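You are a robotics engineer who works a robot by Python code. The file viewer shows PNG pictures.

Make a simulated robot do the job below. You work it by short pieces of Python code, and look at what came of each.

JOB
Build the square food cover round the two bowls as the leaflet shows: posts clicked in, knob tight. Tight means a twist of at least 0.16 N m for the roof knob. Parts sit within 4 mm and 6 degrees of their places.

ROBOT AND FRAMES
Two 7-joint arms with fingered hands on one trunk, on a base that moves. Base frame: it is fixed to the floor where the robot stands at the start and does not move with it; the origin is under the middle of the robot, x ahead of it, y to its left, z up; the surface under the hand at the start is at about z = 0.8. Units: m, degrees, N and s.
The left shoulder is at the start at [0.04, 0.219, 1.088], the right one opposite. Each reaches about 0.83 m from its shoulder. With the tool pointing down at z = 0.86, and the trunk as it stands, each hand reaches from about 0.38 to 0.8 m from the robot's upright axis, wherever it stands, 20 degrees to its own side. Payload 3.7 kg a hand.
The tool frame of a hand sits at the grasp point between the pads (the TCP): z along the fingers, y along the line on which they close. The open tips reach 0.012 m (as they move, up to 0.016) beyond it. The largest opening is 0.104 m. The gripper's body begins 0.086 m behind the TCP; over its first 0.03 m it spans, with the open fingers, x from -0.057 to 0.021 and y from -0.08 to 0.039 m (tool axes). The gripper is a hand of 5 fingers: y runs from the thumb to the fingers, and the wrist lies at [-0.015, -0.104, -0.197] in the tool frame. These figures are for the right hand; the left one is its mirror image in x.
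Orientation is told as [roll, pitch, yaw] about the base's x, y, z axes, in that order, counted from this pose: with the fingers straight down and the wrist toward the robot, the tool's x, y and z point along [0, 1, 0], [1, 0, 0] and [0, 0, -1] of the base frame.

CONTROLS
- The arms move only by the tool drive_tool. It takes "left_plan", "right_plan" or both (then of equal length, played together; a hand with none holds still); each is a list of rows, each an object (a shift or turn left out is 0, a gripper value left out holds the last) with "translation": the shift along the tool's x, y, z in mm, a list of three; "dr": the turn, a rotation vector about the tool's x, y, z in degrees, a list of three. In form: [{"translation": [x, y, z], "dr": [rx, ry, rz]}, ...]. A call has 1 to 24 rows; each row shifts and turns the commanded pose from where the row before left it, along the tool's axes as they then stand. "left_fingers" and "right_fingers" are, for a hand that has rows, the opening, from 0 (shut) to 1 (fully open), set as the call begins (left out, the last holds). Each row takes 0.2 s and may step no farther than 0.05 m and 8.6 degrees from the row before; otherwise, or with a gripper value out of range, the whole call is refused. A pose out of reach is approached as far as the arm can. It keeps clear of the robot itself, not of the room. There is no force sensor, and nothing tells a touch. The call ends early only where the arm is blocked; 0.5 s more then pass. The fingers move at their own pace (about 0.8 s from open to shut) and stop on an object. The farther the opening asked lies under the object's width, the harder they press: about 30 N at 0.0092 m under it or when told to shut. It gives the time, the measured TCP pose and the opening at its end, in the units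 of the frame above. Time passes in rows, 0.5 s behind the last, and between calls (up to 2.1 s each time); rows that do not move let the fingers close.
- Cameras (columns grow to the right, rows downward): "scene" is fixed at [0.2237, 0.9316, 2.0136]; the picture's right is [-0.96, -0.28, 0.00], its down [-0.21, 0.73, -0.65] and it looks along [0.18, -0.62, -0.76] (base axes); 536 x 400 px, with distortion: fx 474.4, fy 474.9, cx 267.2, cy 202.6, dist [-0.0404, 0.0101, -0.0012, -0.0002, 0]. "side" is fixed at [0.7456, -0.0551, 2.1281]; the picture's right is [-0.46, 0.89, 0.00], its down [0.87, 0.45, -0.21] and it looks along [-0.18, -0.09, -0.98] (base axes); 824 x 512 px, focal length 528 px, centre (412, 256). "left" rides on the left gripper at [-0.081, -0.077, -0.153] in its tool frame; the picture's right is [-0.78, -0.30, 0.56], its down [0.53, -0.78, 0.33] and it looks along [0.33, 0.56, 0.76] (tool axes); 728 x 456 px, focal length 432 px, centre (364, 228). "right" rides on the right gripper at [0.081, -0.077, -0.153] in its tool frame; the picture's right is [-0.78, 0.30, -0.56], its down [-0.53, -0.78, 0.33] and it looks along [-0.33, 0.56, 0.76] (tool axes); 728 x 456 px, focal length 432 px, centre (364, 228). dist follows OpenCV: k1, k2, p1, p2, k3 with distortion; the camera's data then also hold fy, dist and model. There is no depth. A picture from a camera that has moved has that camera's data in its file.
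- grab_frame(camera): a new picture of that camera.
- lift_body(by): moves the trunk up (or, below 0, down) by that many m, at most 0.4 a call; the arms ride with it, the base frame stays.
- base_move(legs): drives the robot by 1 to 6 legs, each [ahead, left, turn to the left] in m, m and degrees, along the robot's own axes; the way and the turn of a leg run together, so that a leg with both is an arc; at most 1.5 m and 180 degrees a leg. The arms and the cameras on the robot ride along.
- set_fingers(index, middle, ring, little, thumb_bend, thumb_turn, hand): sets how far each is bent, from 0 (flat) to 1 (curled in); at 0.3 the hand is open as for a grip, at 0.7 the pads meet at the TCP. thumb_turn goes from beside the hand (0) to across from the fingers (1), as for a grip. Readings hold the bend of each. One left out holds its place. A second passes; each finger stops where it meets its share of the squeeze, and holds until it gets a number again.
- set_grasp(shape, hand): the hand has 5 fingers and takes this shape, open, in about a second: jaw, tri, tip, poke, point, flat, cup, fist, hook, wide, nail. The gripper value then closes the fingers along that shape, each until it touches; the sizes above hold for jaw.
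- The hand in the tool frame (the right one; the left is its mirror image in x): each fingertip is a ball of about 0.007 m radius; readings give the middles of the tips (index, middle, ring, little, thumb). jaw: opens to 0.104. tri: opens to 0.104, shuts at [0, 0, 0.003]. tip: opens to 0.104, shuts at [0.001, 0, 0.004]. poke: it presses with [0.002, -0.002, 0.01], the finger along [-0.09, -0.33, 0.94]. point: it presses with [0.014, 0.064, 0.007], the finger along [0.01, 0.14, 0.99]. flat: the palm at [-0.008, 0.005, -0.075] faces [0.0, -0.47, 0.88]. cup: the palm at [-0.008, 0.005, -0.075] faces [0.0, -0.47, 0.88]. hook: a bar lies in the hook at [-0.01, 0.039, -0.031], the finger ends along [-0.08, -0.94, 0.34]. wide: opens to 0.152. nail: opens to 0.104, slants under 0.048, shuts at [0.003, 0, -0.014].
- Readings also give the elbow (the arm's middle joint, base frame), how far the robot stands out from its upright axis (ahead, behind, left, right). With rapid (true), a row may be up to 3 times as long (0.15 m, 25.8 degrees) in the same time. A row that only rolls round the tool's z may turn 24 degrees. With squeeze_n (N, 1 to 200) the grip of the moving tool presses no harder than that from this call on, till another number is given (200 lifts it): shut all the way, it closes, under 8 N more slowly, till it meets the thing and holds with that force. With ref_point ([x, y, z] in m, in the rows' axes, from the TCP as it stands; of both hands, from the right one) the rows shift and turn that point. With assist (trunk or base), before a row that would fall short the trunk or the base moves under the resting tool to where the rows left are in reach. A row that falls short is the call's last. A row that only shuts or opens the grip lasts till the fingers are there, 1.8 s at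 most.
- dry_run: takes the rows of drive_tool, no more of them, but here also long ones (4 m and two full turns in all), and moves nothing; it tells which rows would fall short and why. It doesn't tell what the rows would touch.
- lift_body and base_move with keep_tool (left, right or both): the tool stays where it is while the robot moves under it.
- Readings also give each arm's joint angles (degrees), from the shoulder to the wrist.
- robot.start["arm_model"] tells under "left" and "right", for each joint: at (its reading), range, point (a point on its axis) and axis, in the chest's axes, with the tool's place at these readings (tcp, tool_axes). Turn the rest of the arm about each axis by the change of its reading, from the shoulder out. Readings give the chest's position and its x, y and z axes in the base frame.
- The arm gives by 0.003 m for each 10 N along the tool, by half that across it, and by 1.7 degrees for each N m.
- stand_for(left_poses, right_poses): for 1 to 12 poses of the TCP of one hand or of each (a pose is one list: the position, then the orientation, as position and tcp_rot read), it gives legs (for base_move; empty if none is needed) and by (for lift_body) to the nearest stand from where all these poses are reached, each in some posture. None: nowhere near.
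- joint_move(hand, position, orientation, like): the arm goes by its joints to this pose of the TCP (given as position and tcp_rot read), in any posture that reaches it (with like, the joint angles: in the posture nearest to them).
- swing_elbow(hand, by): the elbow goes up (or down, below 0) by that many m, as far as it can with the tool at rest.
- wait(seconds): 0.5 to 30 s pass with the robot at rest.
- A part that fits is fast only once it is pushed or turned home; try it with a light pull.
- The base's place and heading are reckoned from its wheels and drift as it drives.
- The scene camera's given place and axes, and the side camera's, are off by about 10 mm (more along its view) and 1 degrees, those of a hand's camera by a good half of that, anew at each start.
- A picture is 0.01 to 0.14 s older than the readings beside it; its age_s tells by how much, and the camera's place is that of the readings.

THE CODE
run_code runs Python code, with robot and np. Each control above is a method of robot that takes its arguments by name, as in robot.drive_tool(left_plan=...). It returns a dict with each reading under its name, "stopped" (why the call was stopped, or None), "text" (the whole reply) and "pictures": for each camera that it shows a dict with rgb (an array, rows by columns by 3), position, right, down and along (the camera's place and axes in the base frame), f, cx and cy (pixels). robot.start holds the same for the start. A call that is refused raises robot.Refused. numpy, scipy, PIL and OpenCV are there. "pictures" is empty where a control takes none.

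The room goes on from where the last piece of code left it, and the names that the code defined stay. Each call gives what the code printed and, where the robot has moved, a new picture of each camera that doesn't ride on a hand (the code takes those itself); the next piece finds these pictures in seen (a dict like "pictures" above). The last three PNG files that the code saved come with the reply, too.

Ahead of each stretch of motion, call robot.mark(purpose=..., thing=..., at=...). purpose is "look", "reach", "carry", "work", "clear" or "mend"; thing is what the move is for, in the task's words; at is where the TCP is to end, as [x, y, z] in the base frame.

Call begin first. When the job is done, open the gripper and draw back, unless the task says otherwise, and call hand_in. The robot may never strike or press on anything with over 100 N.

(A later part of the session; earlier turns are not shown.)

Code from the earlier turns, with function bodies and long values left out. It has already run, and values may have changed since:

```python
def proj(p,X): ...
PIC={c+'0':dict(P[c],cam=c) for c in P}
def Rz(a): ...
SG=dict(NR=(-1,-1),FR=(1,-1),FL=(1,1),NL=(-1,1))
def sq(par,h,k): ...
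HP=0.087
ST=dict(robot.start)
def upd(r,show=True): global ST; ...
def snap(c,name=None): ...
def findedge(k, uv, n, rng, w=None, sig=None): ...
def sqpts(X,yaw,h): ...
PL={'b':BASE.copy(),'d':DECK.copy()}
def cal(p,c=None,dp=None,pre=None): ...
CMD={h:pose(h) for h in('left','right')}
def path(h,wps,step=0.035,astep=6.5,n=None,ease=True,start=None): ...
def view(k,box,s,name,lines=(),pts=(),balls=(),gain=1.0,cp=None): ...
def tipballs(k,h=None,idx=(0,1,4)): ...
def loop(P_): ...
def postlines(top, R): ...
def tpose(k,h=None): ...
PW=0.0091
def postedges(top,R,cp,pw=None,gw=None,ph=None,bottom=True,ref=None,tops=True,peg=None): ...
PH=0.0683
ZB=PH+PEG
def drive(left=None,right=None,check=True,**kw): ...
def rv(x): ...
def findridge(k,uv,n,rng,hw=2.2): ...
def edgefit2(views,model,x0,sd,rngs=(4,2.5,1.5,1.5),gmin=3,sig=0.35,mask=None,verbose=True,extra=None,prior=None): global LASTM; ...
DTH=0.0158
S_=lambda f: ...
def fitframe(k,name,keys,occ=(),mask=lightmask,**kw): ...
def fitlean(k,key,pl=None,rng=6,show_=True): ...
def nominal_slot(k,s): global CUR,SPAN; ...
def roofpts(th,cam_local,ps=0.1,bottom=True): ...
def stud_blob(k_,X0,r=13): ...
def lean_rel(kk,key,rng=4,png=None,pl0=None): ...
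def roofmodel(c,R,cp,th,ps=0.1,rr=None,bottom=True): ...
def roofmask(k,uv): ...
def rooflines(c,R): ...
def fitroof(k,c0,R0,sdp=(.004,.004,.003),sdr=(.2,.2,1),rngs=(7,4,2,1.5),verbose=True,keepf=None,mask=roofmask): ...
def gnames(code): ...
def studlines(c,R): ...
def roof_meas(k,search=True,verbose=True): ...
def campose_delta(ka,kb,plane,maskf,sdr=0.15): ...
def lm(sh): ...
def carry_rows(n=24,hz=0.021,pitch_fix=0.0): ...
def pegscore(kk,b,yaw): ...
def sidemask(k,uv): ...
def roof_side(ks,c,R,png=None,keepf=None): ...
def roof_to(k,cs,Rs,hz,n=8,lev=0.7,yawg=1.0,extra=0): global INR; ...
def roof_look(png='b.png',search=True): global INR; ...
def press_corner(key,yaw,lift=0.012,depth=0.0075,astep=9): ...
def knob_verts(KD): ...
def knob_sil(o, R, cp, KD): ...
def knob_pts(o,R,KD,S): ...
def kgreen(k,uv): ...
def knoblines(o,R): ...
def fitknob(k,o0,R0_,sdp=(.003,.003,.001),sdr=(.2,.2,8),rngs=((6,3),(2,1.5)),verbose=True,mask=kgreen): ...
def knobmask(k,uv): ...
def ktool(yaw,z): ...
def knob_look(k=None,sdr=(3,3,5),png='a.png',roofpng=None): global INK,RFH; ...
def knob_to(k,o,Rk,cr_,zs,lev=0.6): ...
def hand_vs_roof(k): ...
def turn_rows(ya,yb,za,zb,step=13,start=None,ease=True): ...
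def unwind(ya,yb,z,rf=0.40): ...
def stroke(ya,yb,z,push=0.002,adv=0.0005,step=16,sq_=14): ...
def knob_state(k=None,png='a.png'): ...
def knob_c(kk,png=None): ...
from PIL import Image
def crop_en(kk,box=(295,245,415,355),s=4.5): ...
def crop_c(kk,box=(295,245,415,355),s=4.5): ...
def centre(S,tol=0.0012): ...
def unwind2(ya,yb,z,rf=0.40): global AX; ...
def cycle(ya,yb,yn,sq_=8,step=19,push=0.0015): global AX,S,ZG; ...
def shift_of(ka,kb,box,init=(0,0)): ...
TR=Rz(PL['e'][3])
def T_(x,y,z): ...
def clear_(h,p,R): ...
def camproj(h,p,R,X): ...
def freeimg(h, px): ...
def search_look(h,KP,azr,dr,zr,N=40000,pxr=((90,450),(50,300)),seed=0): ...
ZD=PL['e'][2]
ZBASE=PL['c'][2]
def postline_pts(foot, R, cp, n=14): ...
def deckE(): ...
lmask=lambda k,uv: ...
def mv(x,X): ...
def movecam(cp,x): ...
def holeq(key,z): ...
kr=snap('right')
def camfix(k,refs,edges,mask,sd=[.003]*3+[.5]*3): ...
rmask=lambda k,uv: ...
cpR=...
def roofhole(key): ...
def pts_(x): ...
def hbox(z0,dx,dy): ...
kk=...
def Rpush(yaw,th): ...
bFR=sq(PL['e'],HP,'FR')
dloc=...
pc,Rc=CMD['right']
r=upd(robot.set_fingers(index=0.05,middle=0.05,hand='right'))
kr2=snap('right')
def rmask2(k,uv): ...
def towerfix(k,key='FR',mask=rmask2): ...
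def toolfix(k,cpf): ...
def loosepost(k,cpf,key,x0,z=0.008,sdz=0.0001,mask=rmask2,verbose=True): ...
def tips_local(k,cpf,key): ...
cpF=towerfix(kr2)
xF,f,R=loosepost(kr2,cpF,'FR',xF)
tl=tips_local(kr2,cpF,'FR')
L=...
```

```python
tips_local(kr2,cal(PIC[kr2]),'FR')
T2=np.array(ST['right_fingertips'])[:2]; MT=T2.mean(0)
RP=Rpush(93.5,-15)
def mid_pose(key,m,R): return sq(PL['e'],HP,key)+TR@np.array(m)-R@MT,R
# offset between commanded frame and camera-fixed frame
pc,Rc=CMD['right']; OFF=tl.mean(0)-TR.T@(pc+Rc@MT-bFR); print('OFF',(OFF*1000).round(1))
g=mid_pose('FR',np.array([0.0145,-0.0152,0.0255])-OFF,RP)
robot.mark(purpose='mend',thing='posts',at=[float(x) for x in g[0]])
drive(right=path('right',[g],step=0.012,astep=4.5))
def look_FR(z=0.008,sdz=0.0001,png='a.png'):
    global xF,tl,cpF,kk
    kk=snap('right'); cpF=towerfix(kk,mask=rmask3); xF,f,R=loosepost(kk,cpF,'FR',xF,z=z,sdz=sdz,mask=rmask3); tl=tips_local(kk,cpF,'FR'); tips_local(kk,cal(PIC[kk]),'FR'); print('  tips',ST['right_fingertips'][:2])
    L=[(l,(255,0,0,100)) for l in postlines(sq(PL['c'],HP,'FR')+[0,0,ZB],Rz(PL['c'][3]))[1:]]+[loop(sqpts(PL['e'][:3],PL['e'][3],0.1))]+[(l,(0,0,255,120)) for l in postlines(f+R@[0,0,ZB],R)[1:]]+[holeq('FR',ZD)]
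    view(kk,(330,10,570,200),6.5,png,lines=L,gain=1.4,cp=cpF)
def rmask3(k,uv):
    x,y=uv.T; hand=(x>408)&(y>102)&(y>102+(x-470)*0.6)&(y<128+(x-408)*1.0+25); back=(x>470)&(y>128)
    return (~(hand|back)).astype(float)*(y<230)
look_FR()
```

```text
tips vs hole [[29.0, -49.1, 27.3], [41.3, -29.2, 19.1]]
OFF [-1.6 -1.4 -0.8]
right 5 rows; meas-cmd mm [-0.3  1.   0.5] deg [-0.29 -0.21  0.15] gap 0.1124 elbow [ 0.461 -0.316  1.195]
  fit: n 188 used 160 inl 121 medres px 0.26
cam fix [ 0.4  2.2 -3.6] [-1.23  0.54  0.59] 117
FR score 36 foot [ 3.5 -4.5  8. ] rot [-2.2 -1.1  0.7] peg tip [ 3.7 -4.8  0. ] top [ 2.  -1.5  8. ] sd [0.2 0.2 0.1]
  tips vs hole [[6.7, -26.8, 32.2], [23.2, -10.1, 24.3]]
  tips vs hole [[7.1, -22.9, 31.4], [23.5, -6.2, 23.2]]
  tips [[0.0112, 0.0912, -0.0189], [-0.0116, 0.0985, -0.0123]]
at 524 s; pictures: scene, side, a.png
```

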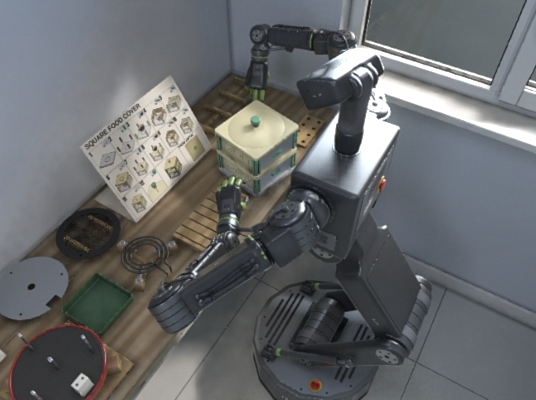

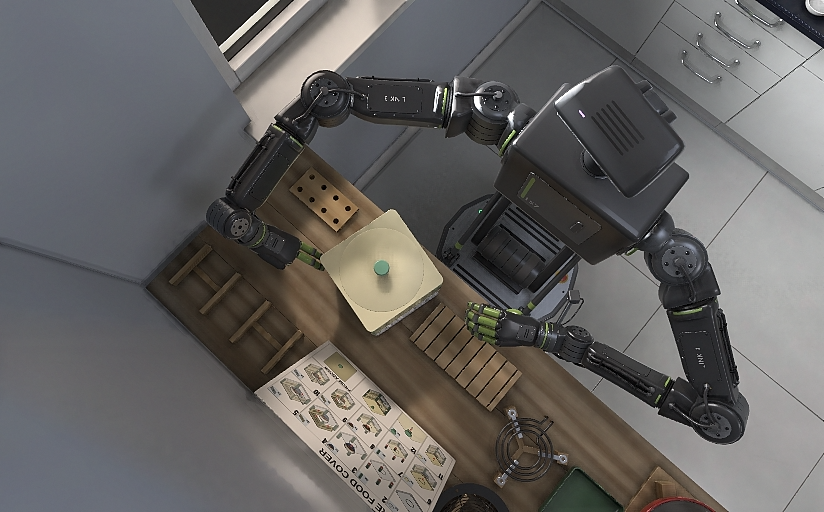

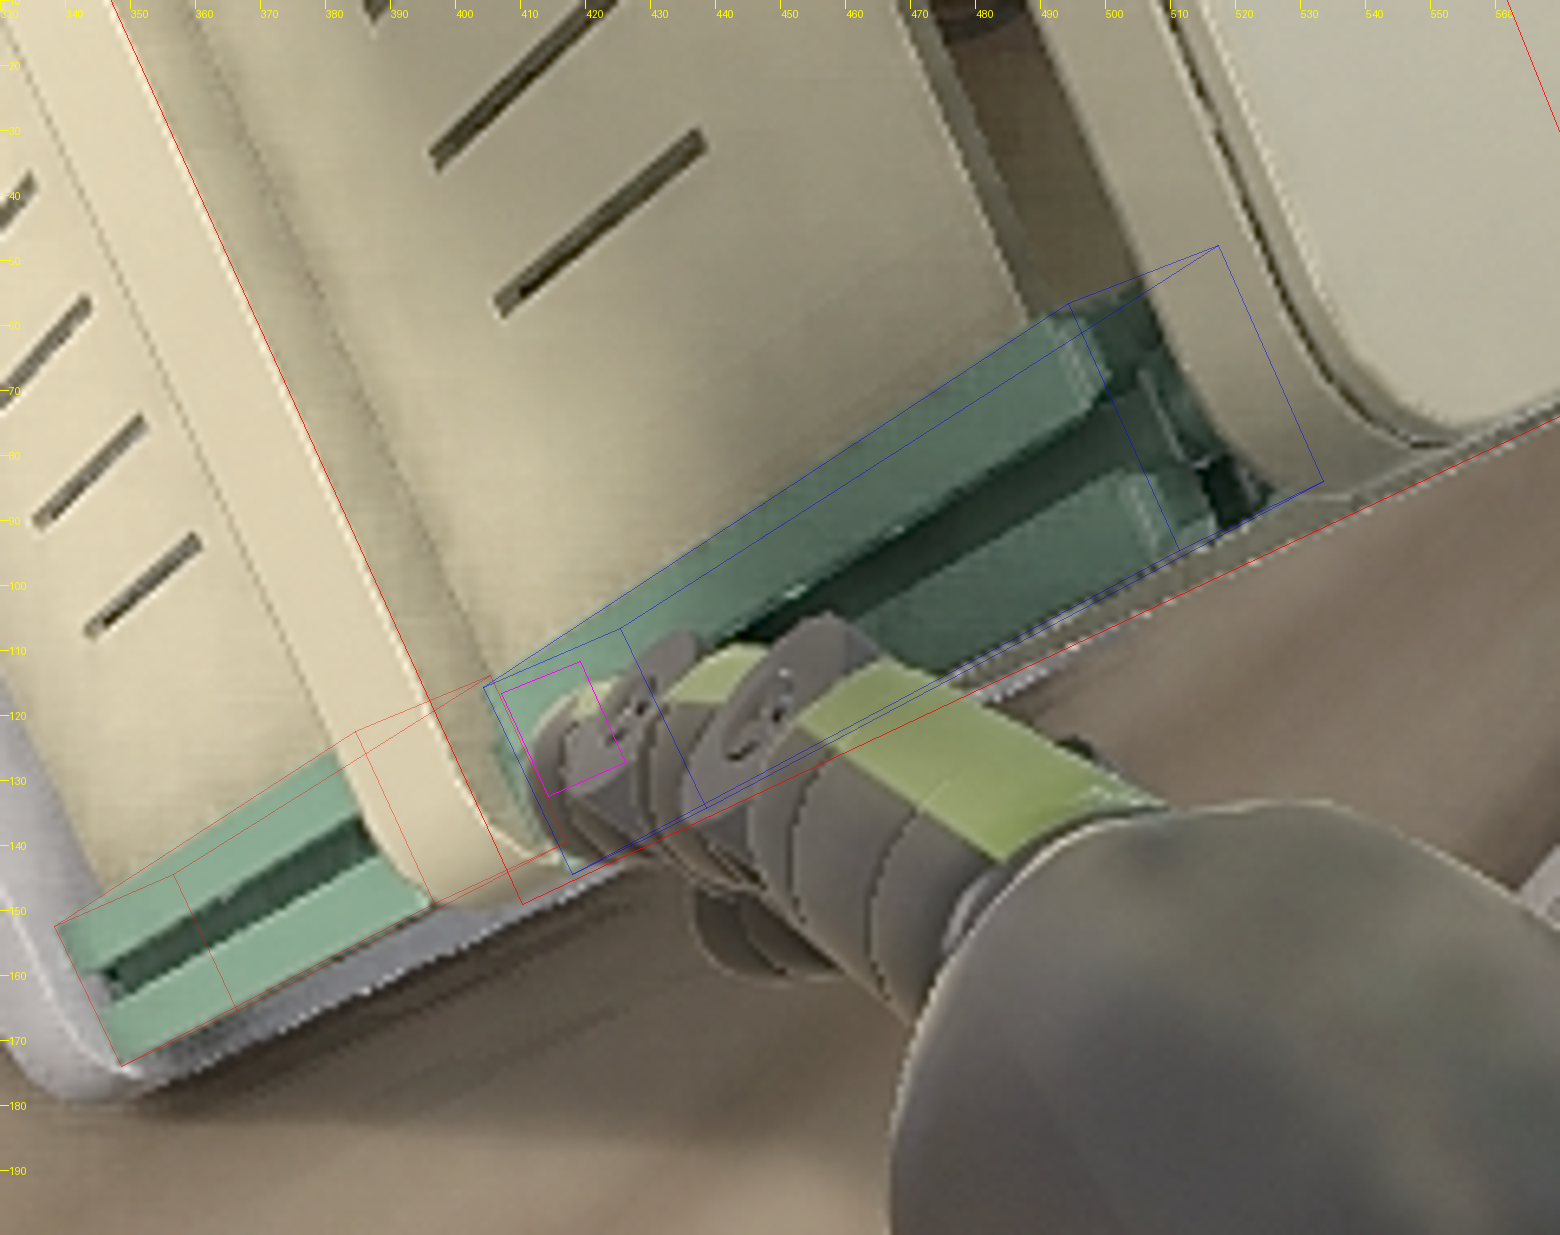

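```python
def nudge(dx,dy,dz=0,n=5):
    pc,Rc=CMD['right']; d=TR@np.array([dx,dy,dz])*0.001
    robot.mark(purpose='mend',thing='posts',at=[float(x) for x in pc+d])
    drive(right=[(pc+d*(i+1)/n,Rc) for i in range(n)])
nudge(-6.3,5.8,-2,6)
look_FR(); kl3=snap('left'); view(kl3,(400,80,650,330),5,'b.png',gain=1.4);
```

```text
right 6 rows; meas-cmd mm [0.4 1.1 1.1] deg [-0.29 -0.21  0.25] gap 0.1124 elbow [ 0.458 -0.319  1.194]
  fit: n 190 used 163 inl 139 medres px 0.18
cam fix [ 1.4  3.  -4.8] [-1.18  0.47  0.39] 132
FR score 29 foot [ 1.4 -3.4  8. ] rot [-3.3 -1.3  0.9] peg tip [ 1.5 -3.9  0. ] top [-0.4  1.   7.9] sd [0.2 0.2 0.1]
  tips vs hole [[0.4, -20.3, 30.9], [15.9, -4.0, 22.7]]
  tips vs hole [[0.8, -15.7, 28.6], [16.3, 0.5, 20.2]]
  tips [[0.0112, 0.0912, -0.0189], [-0.0105, 0.0986, -0.0121]]
at 526 s; pictures: scene, side, a.png, b.png
```

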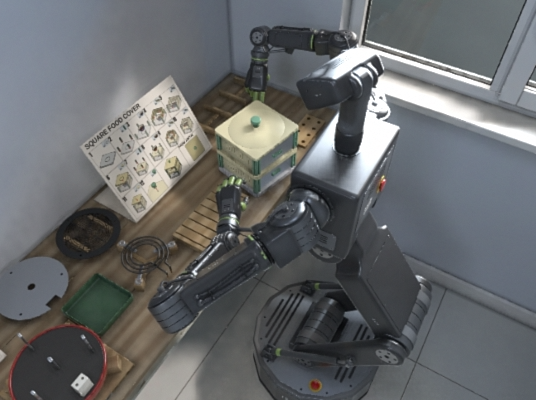

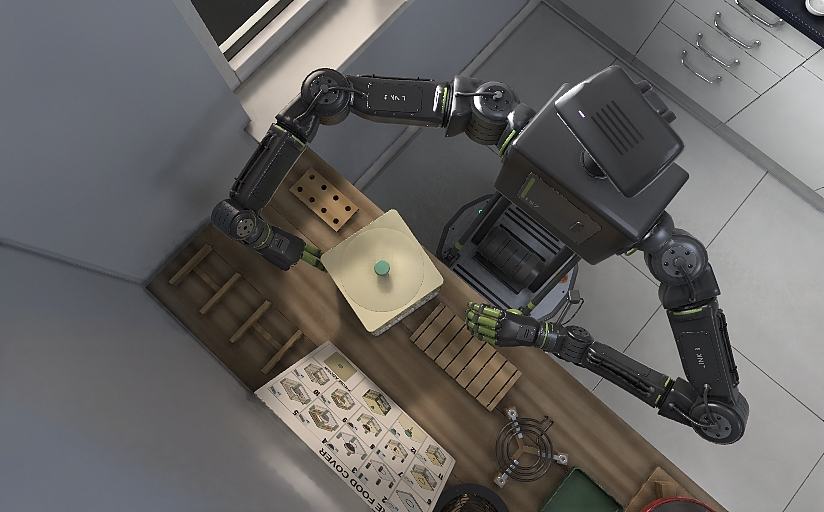

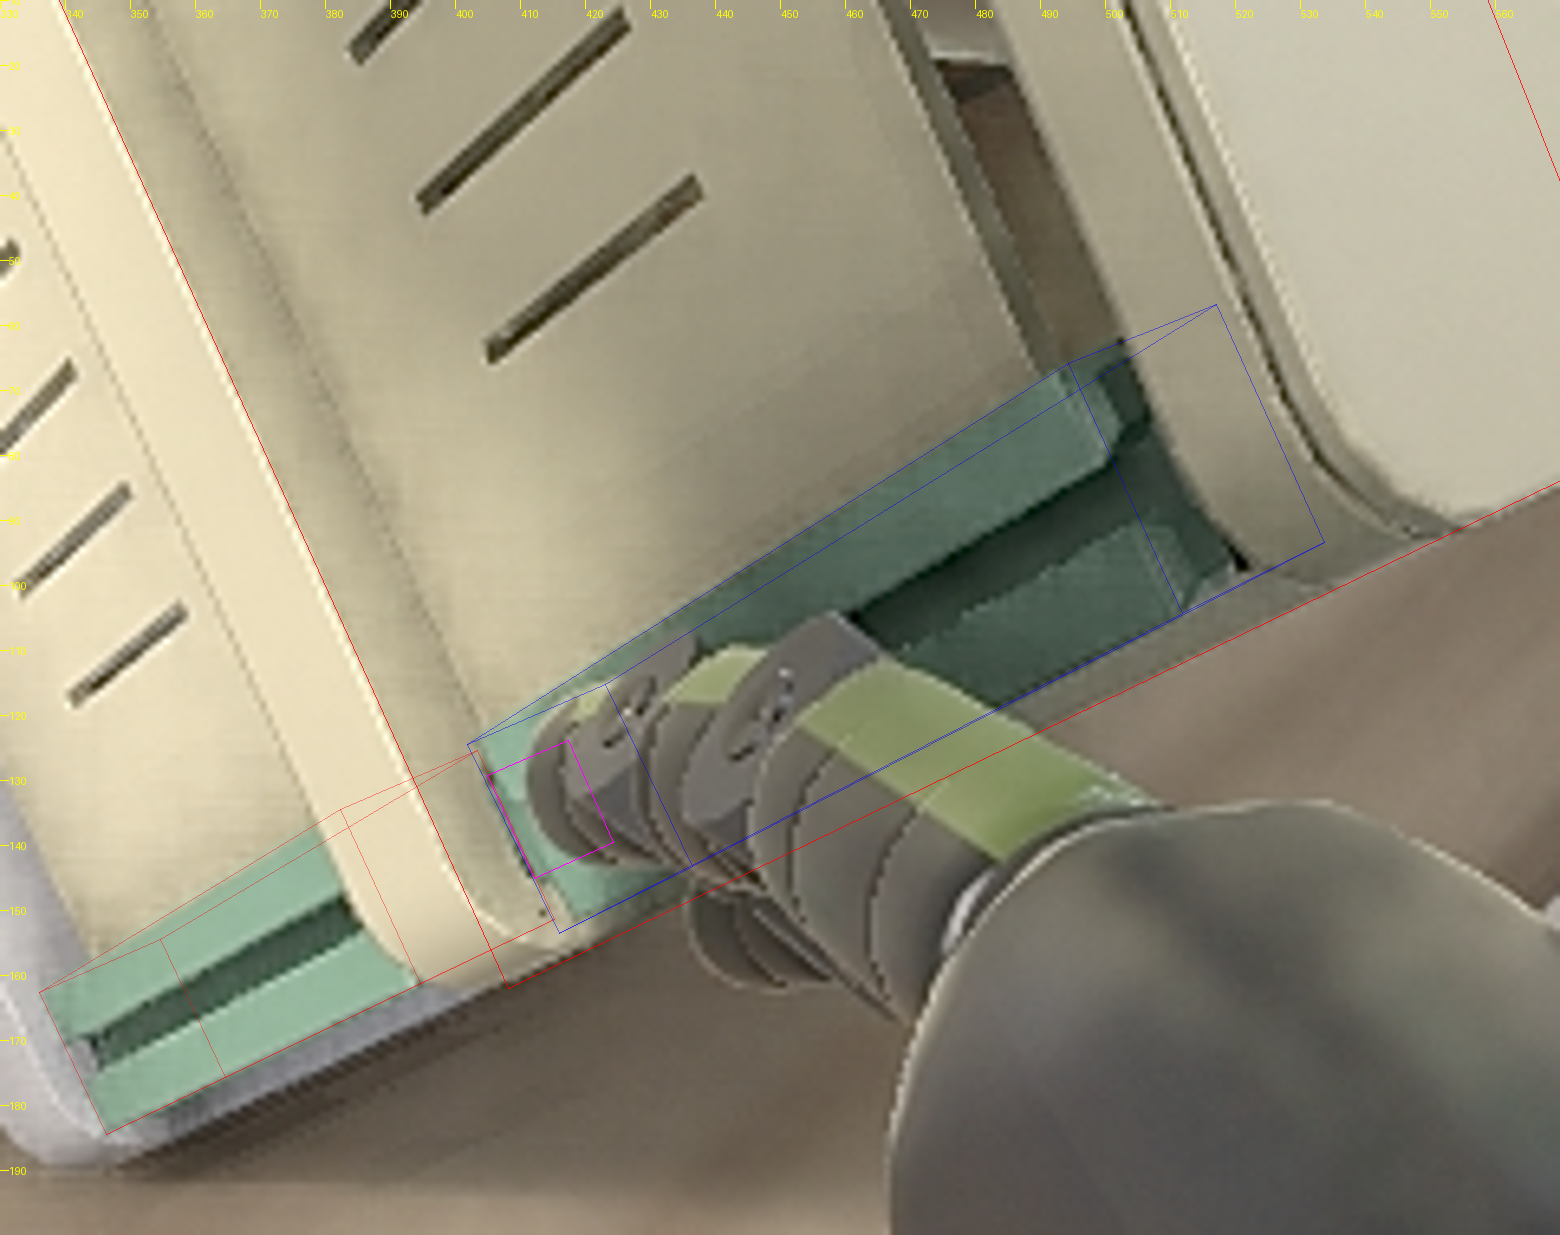

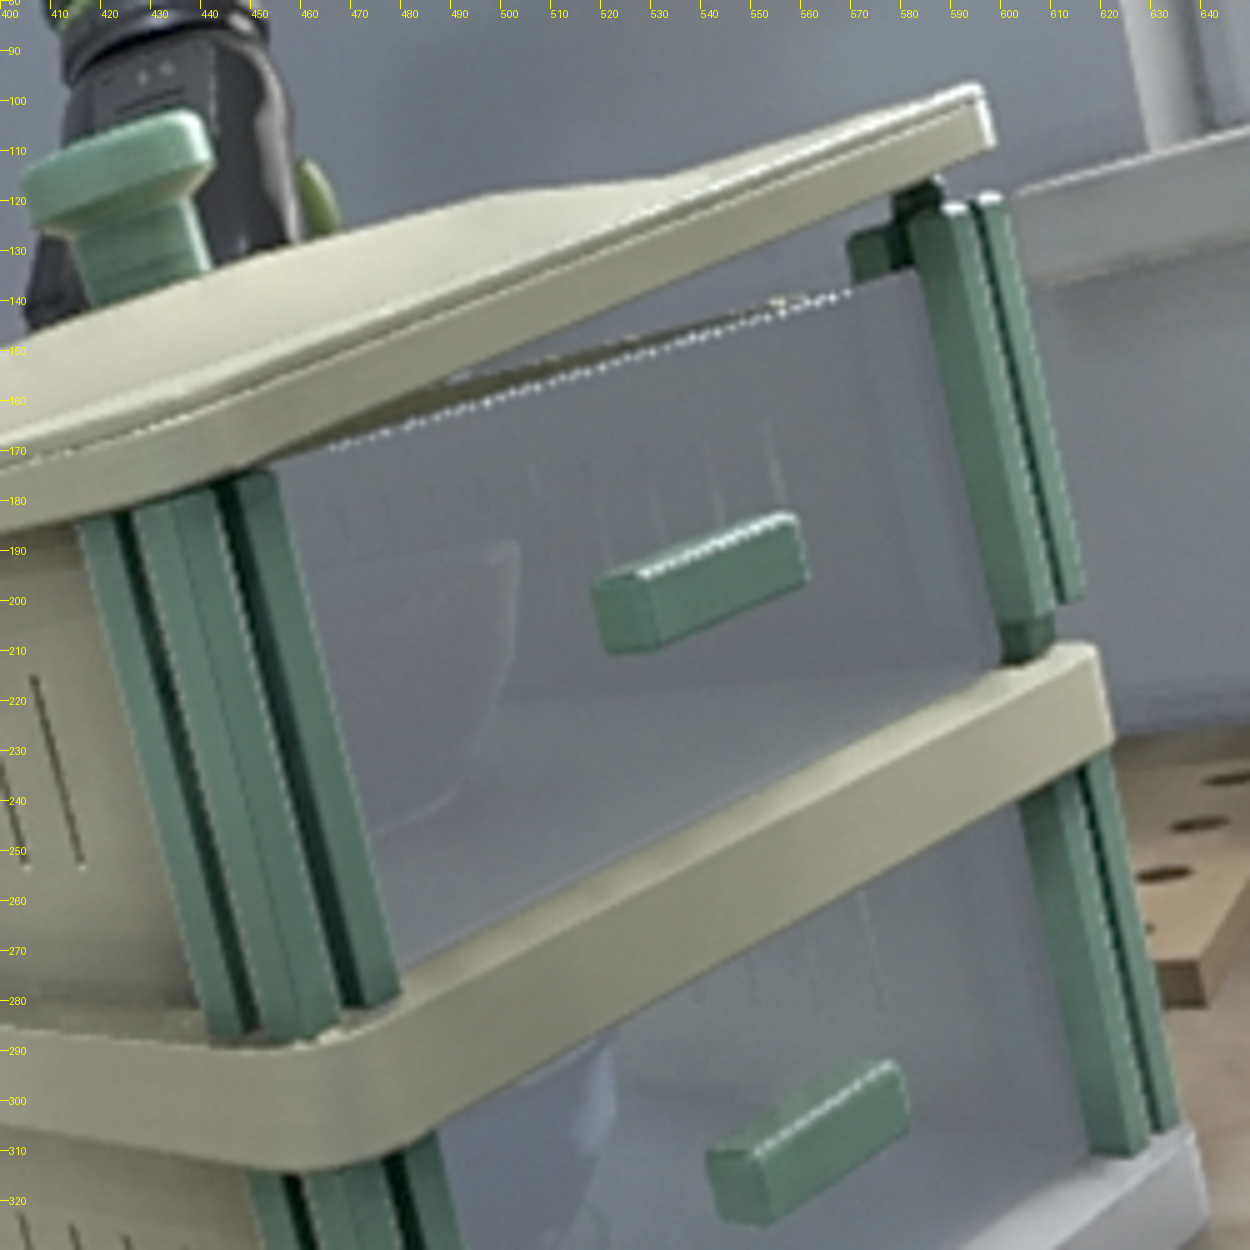

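```python
for z in (0.002,0.004,0.006,0.008):
    x,f,R=loosepost(kk,cpF,'FR',np.r_[0.001,-0.0034+(0.008-z)*0.9,z,0,0,0],z=z,mask=rmask3)
keys=[x for x in PIC if x.startswith('right')][-3:]; print(keys)
a=np.hstack([np.array(view(x,(385,100,445,170),10,None,gain=1.3))[:,:,:3] for x in keys[-2:]])
b_=np.hstack([np.array(view(x,(475,40,535,110),10,None,gain=2))[:,:,:3] for x in keys[-2:]])
Image.fromarray(np.vstack([a,b_])).save('a.png')
# roof's lower right edge and R panel against the deck in both pictures
for x in keys[-2:]:
    cpx=towerfix(x,mask=rmask3)
    def edgeoff(P0,P1,dirv,rg=8,ridge=False):
        X=np.linspace(P0,P1,14); uv=proj(cpx,X); tt=proj(cpx,X+1e-4*(P1-P0)/np.linalg.norm(P1-P0))-uv; tt/=np.linalg.norm(tt,axis=1)[:,None]; n=np.c_[tt[:,1],-tt[:,0]]
        d,g=(findridge if ridge else findedge)(x,uv,n,rg); s=((proj(cpx,X+0.001*dirv)-uv)*n).sum(1); return (d/s).round(1)
    print(' R panel foot y',edgeoff(T_(0.03,-HP-0.0015,ZD),T_(0.07,-HP-0.0015,ZD),TR[:,1],ridge=True))
    print(' roof low edge z',edgeoff(T_(0.05,-0.1005,0.9755+0.014),T_(0.082,-0.1005,0.9755+0.014),np.array([0,0,1.])))
```

```text
FR score 23 foot [0.6 3.6 2. ] rot [ 2.6 -0.5  0.3] peg tip [ 0.7  4.  -6. ] top [-0.1  0.2  1.9] sd [0.2 0.3 0.1]
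FR score 23 foot [0.7 2.  4. ] rot [ 2.2 -0.6  0.6] peg tip [ 0.8  2.3 -4. ] top [-0.  -0.9  3.9] sd [0.2 0.3 0.1]
FR score 23 foot [0.9 0.2 6. ] rot [ 0.8 -0.8  0.6] peg tip [ 1.1  0.3 -2. ] top [-0.1 -0.8  6. ] sd [0.2 0.3 0.1]
FR score 30 foot [ 1.2 -1.7  8. ] rot [-2.1 -1.2  1. ] peg tip [ 1.4 -2.   0. ] top [-0.4  1.   7.9] sd [0.2 0.2 0.1]
['right353', 'right354', 'right355']
  fit: n 188 used 160 inl 121 medres px 0.26
cam fix [ 0.4  2.2 -3.6] [-1.23  0.54  0.59] 117
 R panel foot y [-4.4 -4.2 -4.3 -4.5 -4.4 -5.  -4.4 -4.9 -4.9 -4.7 -5.5 -4.5 -4.6 -5.1]
 roof low edge z [-2.9  3.5  2.3  1.1  1.1  0.7  0.7  0.7  0.8  0.7  0.7  0.9  0.7  0.5]
  fit: n 190 used 163 inl 139 medres px 0.18
cam fix [ 1.4  3.  -4.8] [-1.18  0.47  0.39] 132
 R panel foot y [-3.1 -3.  -3.  -3.5 -2.6 -2.8 -3.1 -3.3 -3.2 -2.7 -3.1 -3.3 -3.2 -3.1]
 roof low edge z [ 2.5  1.4  1.4 -3.8  1.7  1.3  1.3  1.3  1.4  1.3  1.4  1.4  1.2  1.1]
at 526 s; pictures: a.png
```

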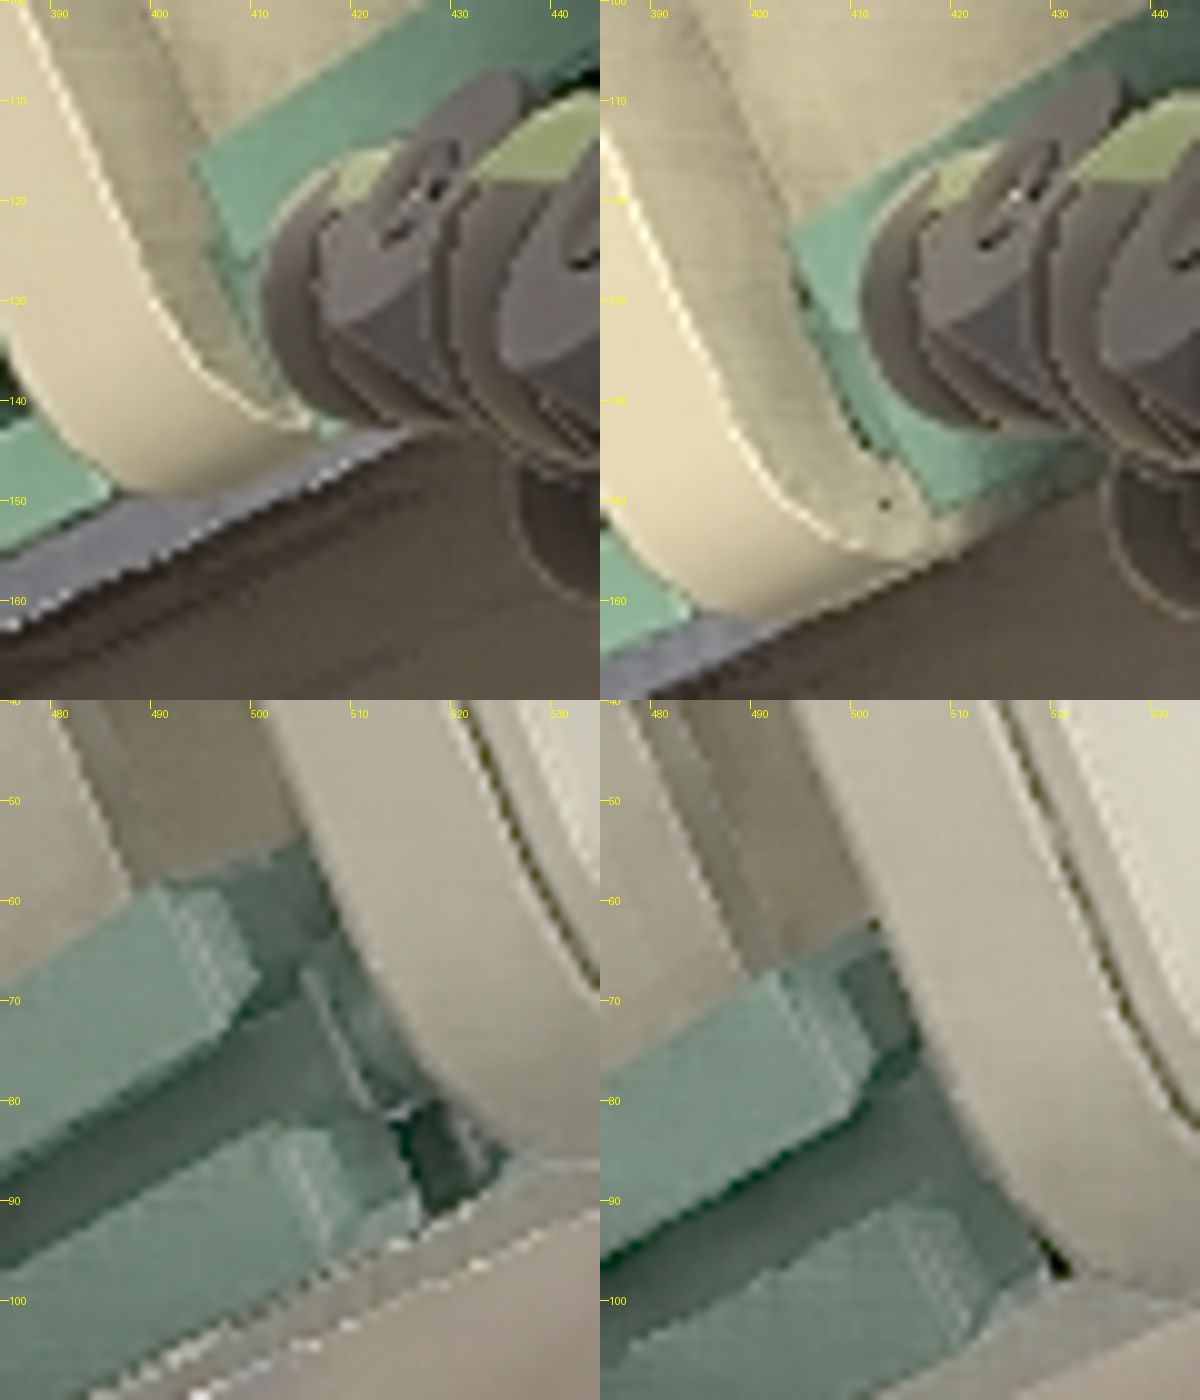

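```python
nudge(-1.2,1.9,-1.0,3)
xF[:3]=[0.0003,0,0.008]; xF[3:]=0
look_FR()
for z in (0.0,0.002,0.004,0.006):
    x,f,R=loosepost(kk,cpF,'FR',np.r_[0.0,0,z,0,0,0],z=z,mask=rmask3)
keys=[x for x in PIC if x.startswith('right')][-2:]
a=np.hstack([np.array(view(x,(385,100,445,170),10,None,gain=1.3))[:,:,:3] for x in keys[-2:]])
b_=np.hstack([np.array(view(x,(475,40,535,110),10,None,gain=2))[:,:,:3] for x in keys[-2:]])
Image.fromarray(np.vstack([a,b_])).save('b.png')
```

```text
right 3 rows; meas-cmd mm [0.4 0.3 2. ] deg [-0.19 -0.21  0.15] gap 0.1115 elbow [ 0.458 -0.319  1.194]
  fit: n 190 used 162 inl 137 medres px 0.21
cam fix [ 0.8  1.5 -4.6] [-1.19  0.56  0.51] 128
FR score 25 foot [ 0.9 -2.   8. ] rot [-2.8 -1.4  0.9] peg tip [ 1.1 -2.4  0. ] top [-1.   1.7  7.9] sd [0.2 0.3 0.1]
  tips vs hole [[1.3, -18.0, 28.8], [14.5, -0.2, 21.8]]
  tips vs hole [[2.2, -14.9, 26.7], [15.3, 3.0, 19.3]]
  tips [[0.0096, 0.0902, -0.0183], [-0.011, 0.0999, -0.0133]]
FR score 21 foot [0.6 3.5 0. ] rot [ 1.5 -1.1  0.1] peg tip [ 0.8  3.7 -8. ] top [-0.8  1.5 -0. ] sd [0.2 0.3 0.1]
FR score 23 foot [0.7 1.6 2. ] rot [-1.1 -1.3  0.3] peg tip [ 0.9  1.5 -6. ] top [-0.9  3.1  2. ] sd [0.2 0.3 0.1]
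FR score 22 foot [ 0.9 -0.   4. ] rot [-1.7 -1.3  0.6] peg tip [ 1.1 -0.3 -4. ] top [-0.9  2.2  3.9] sd [0.2 0.3 0.1]
FR score 24 foot [ 0.7 -0.3  6. ] rot [-2.5 -1.3  0.6] peg tip [ 0.9 -0.6 -2. ] top [-1.   3.   5.9] sd [0.2 0.2 0.1]
at 527 s; pictures: scene, side, a.png, b.png
```

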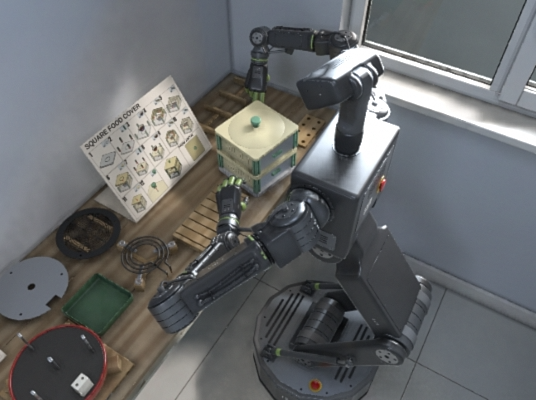

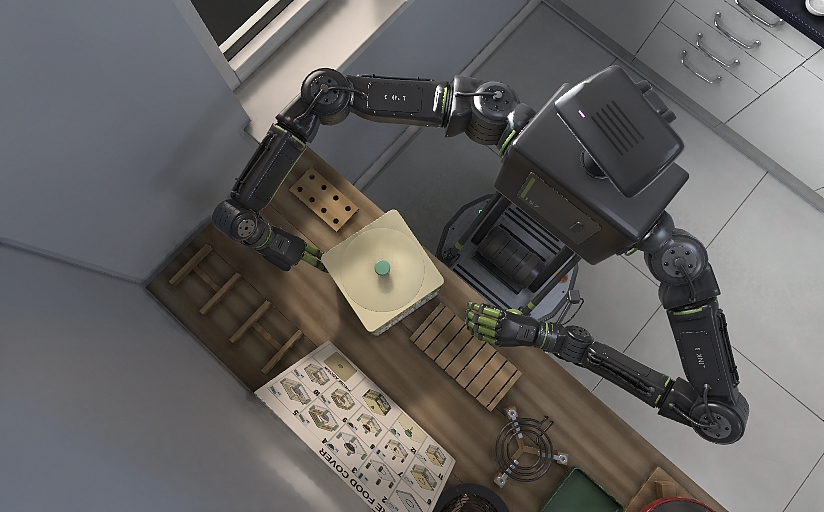

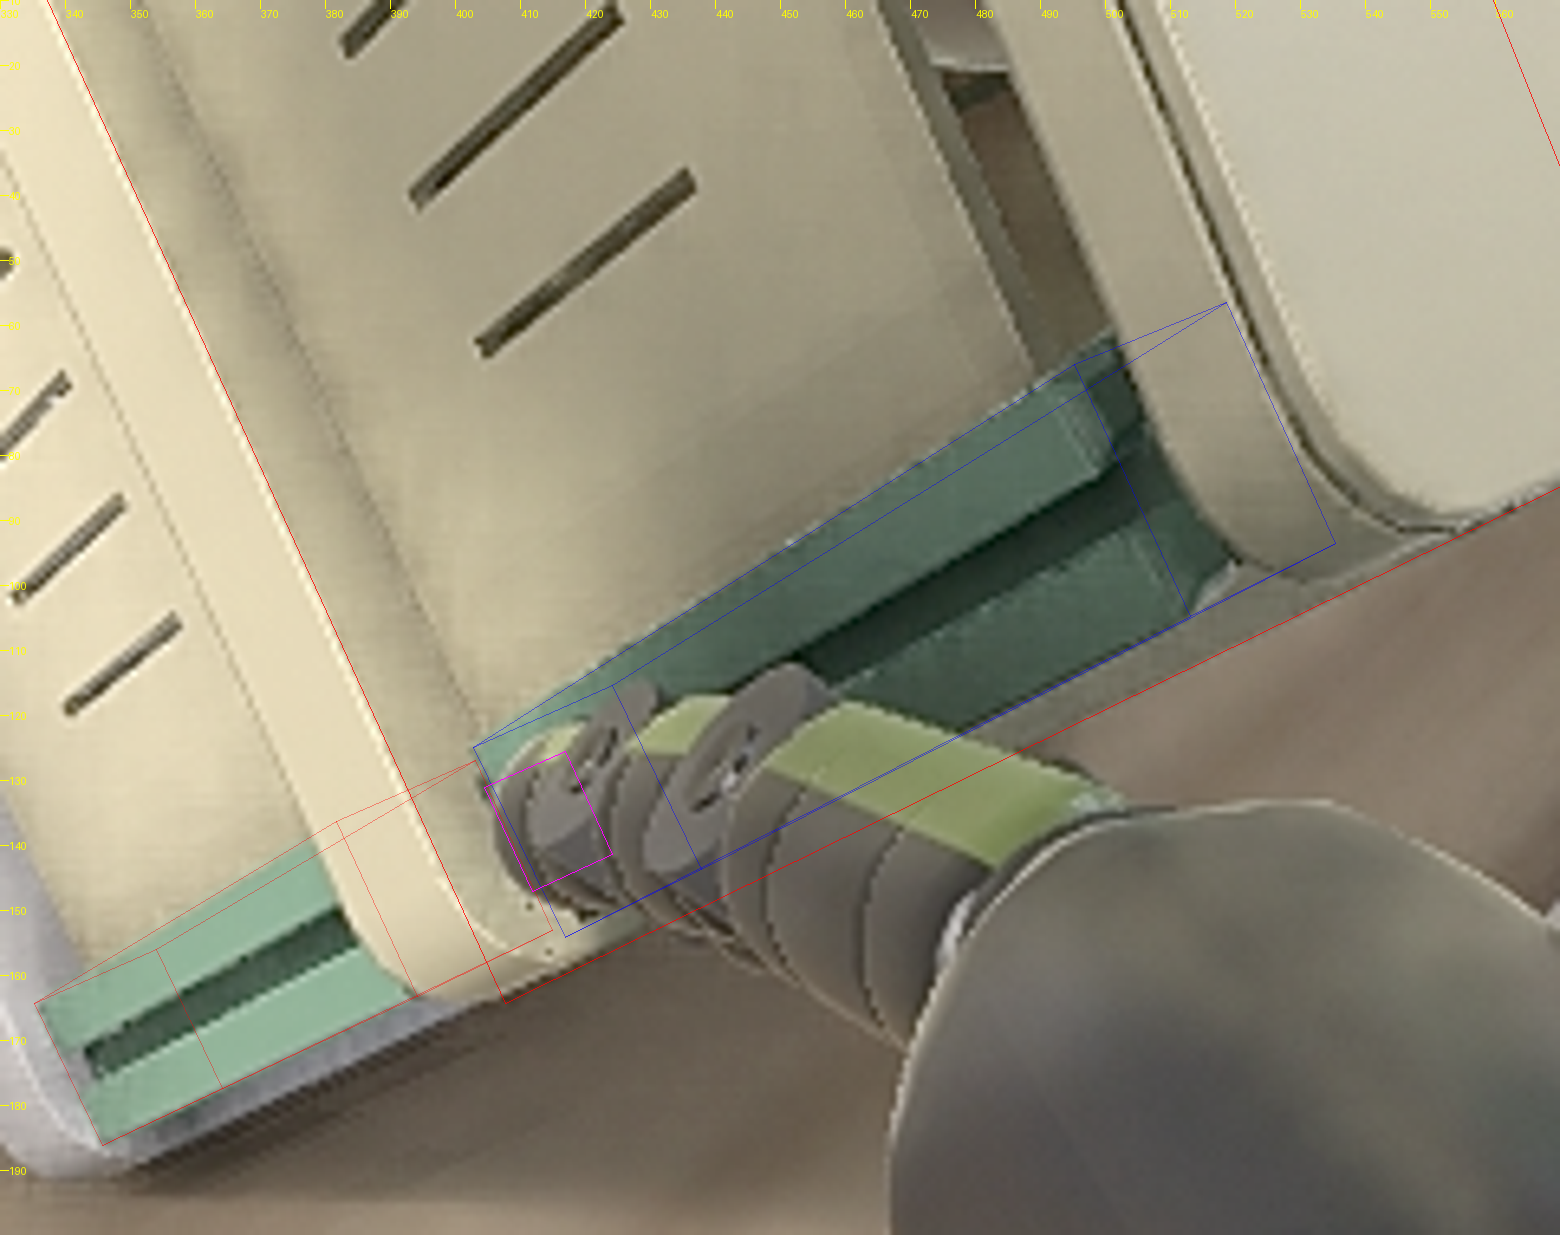

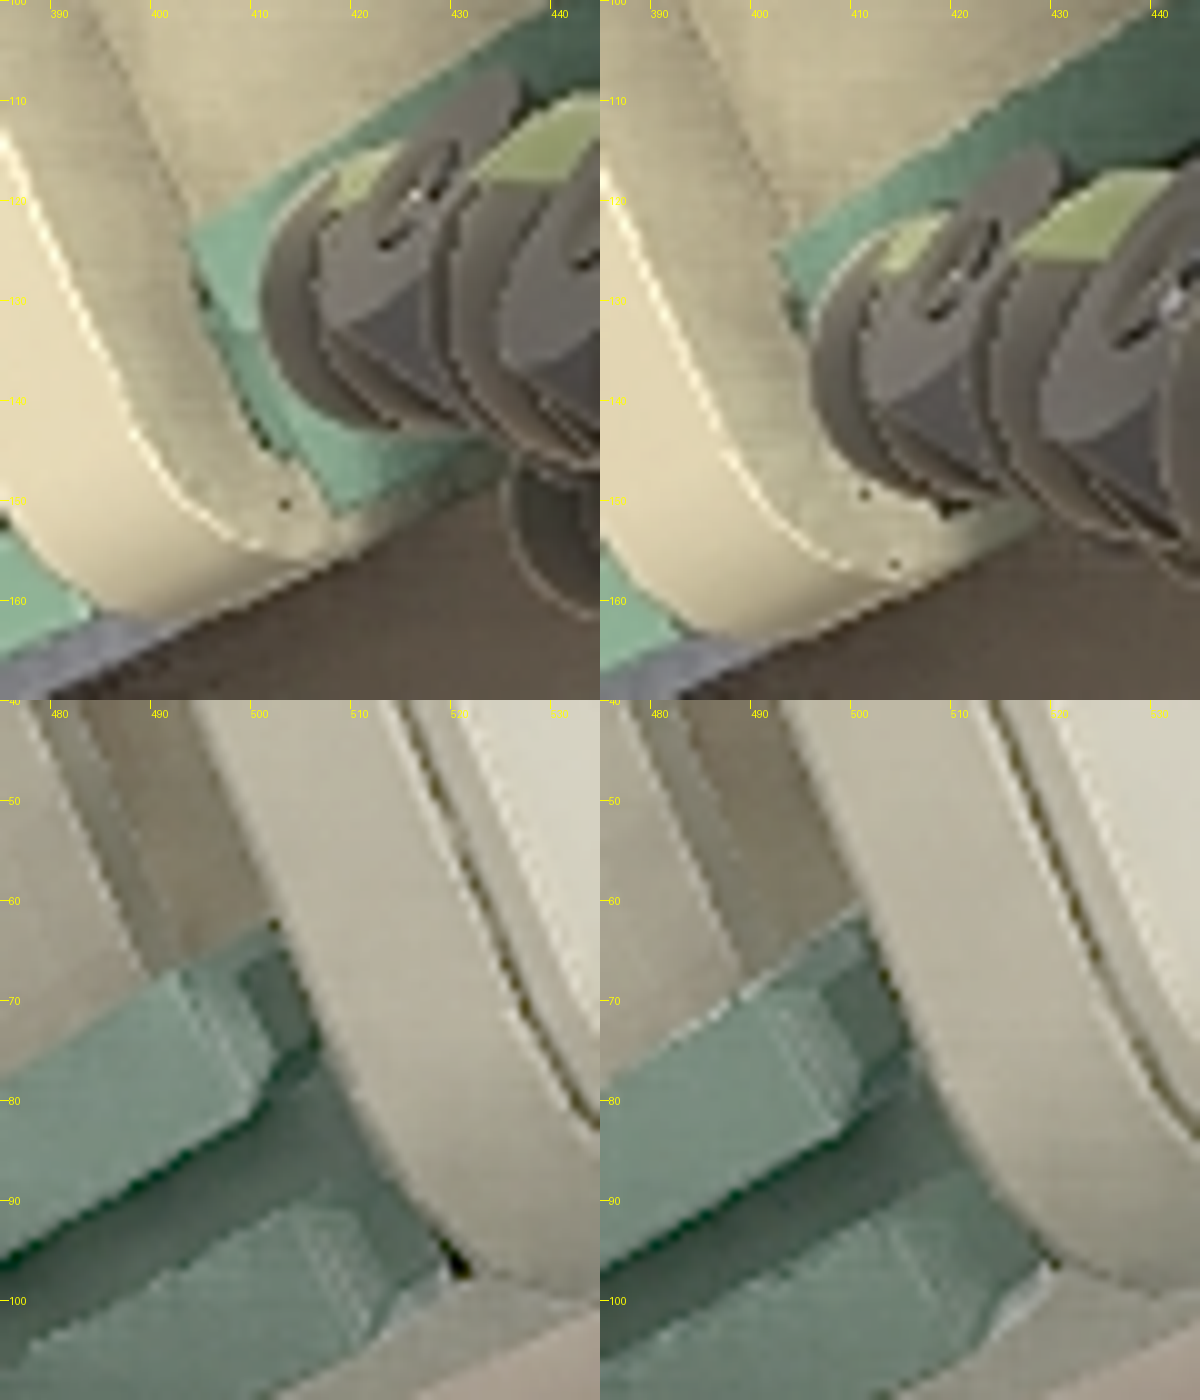

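```python
pc,Rc=CMD['right']
wp=[(pc+TR@np.array(d)*0.001,Rc) for d in ([2,-3,0],[5,-10,0],[4,-24,-2],[0,-36,-5])]
robot.mark(purpose='mend',thing='posts',at=[float(x) for x in wp[-1][0]])
drive(right=wp)
look_FR()
for z in (0.0,0.002,0.004,0.006):
    x,f,R=loosepost(kk,cpF,'FR',np.r_[0.0,0,z,0,0,0],z=z,mask=rmask3)
view(kk,(390,0,570,130),8,'b.png',gain=1.5);
```

```text
right 4 rows; meas-cmd mm [1.4 0.1 0.7] deg [-0.19 -0.11  0.23] gap 0.1122 elbow [ 0.45  -0.324  1.189]
  fit: n 186 used 119 inl 97 medres px 0.16
cam fix [-0.2  0.5 -1.9] [-0.91  0.36  0.49] 91
FR score 46 foot [-0.6 -0.6  8. ] rot [0.4 0.  0.5] peg tip [-0.6 -0.5 -0. ] top [-0.6 -1.1  8. ] sd [0.1 1.5 0.1]
  tips vs hole [[-0.1, -52.1, 21.3], [14.2, -34.0, 14.5]]
  tips vs hole [[0.6, -50.6, 22.0], [14.9, -32.5, 14.9]]
  tips [[0.0107, 0.0907, -0.0182], [-0.011, 0.0999, -0.0133]]
FR score 45 foot [-0.8  1.4 -0. ] rot [ 0.  -0.   1.3] peg tip [-0.8  1.4 -8. ] top [-0.9  1.4 -0. ] sd [0.2 1.6 0.1]
FR score 47 foot [-0.8  1.6  2. ] rot [0.7 0.2 0.3] peg tip [-0.8  1.7 -6. ] top [-0.6  0.7  2. ] sd [0.1 1.5 0.1]
FR score 48 foot [-0.7  1.   4. ] rot [2.4 0.2 0.4] peg tip [-0.8  1.3 -4. ] top [-0.5 -2.1  3.9] sd [0.1 1.5 0.1]
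FR score 46 foot [-0.8  2.1  6. ] rot [0.  0.1 0.1] peg tip [-0.8  2.1 -2. ] top [-0.6  2.   6. ] sd [0.1 1.5 0.1]
at 529 s; pictures: scene, side, a.png, b.png
```

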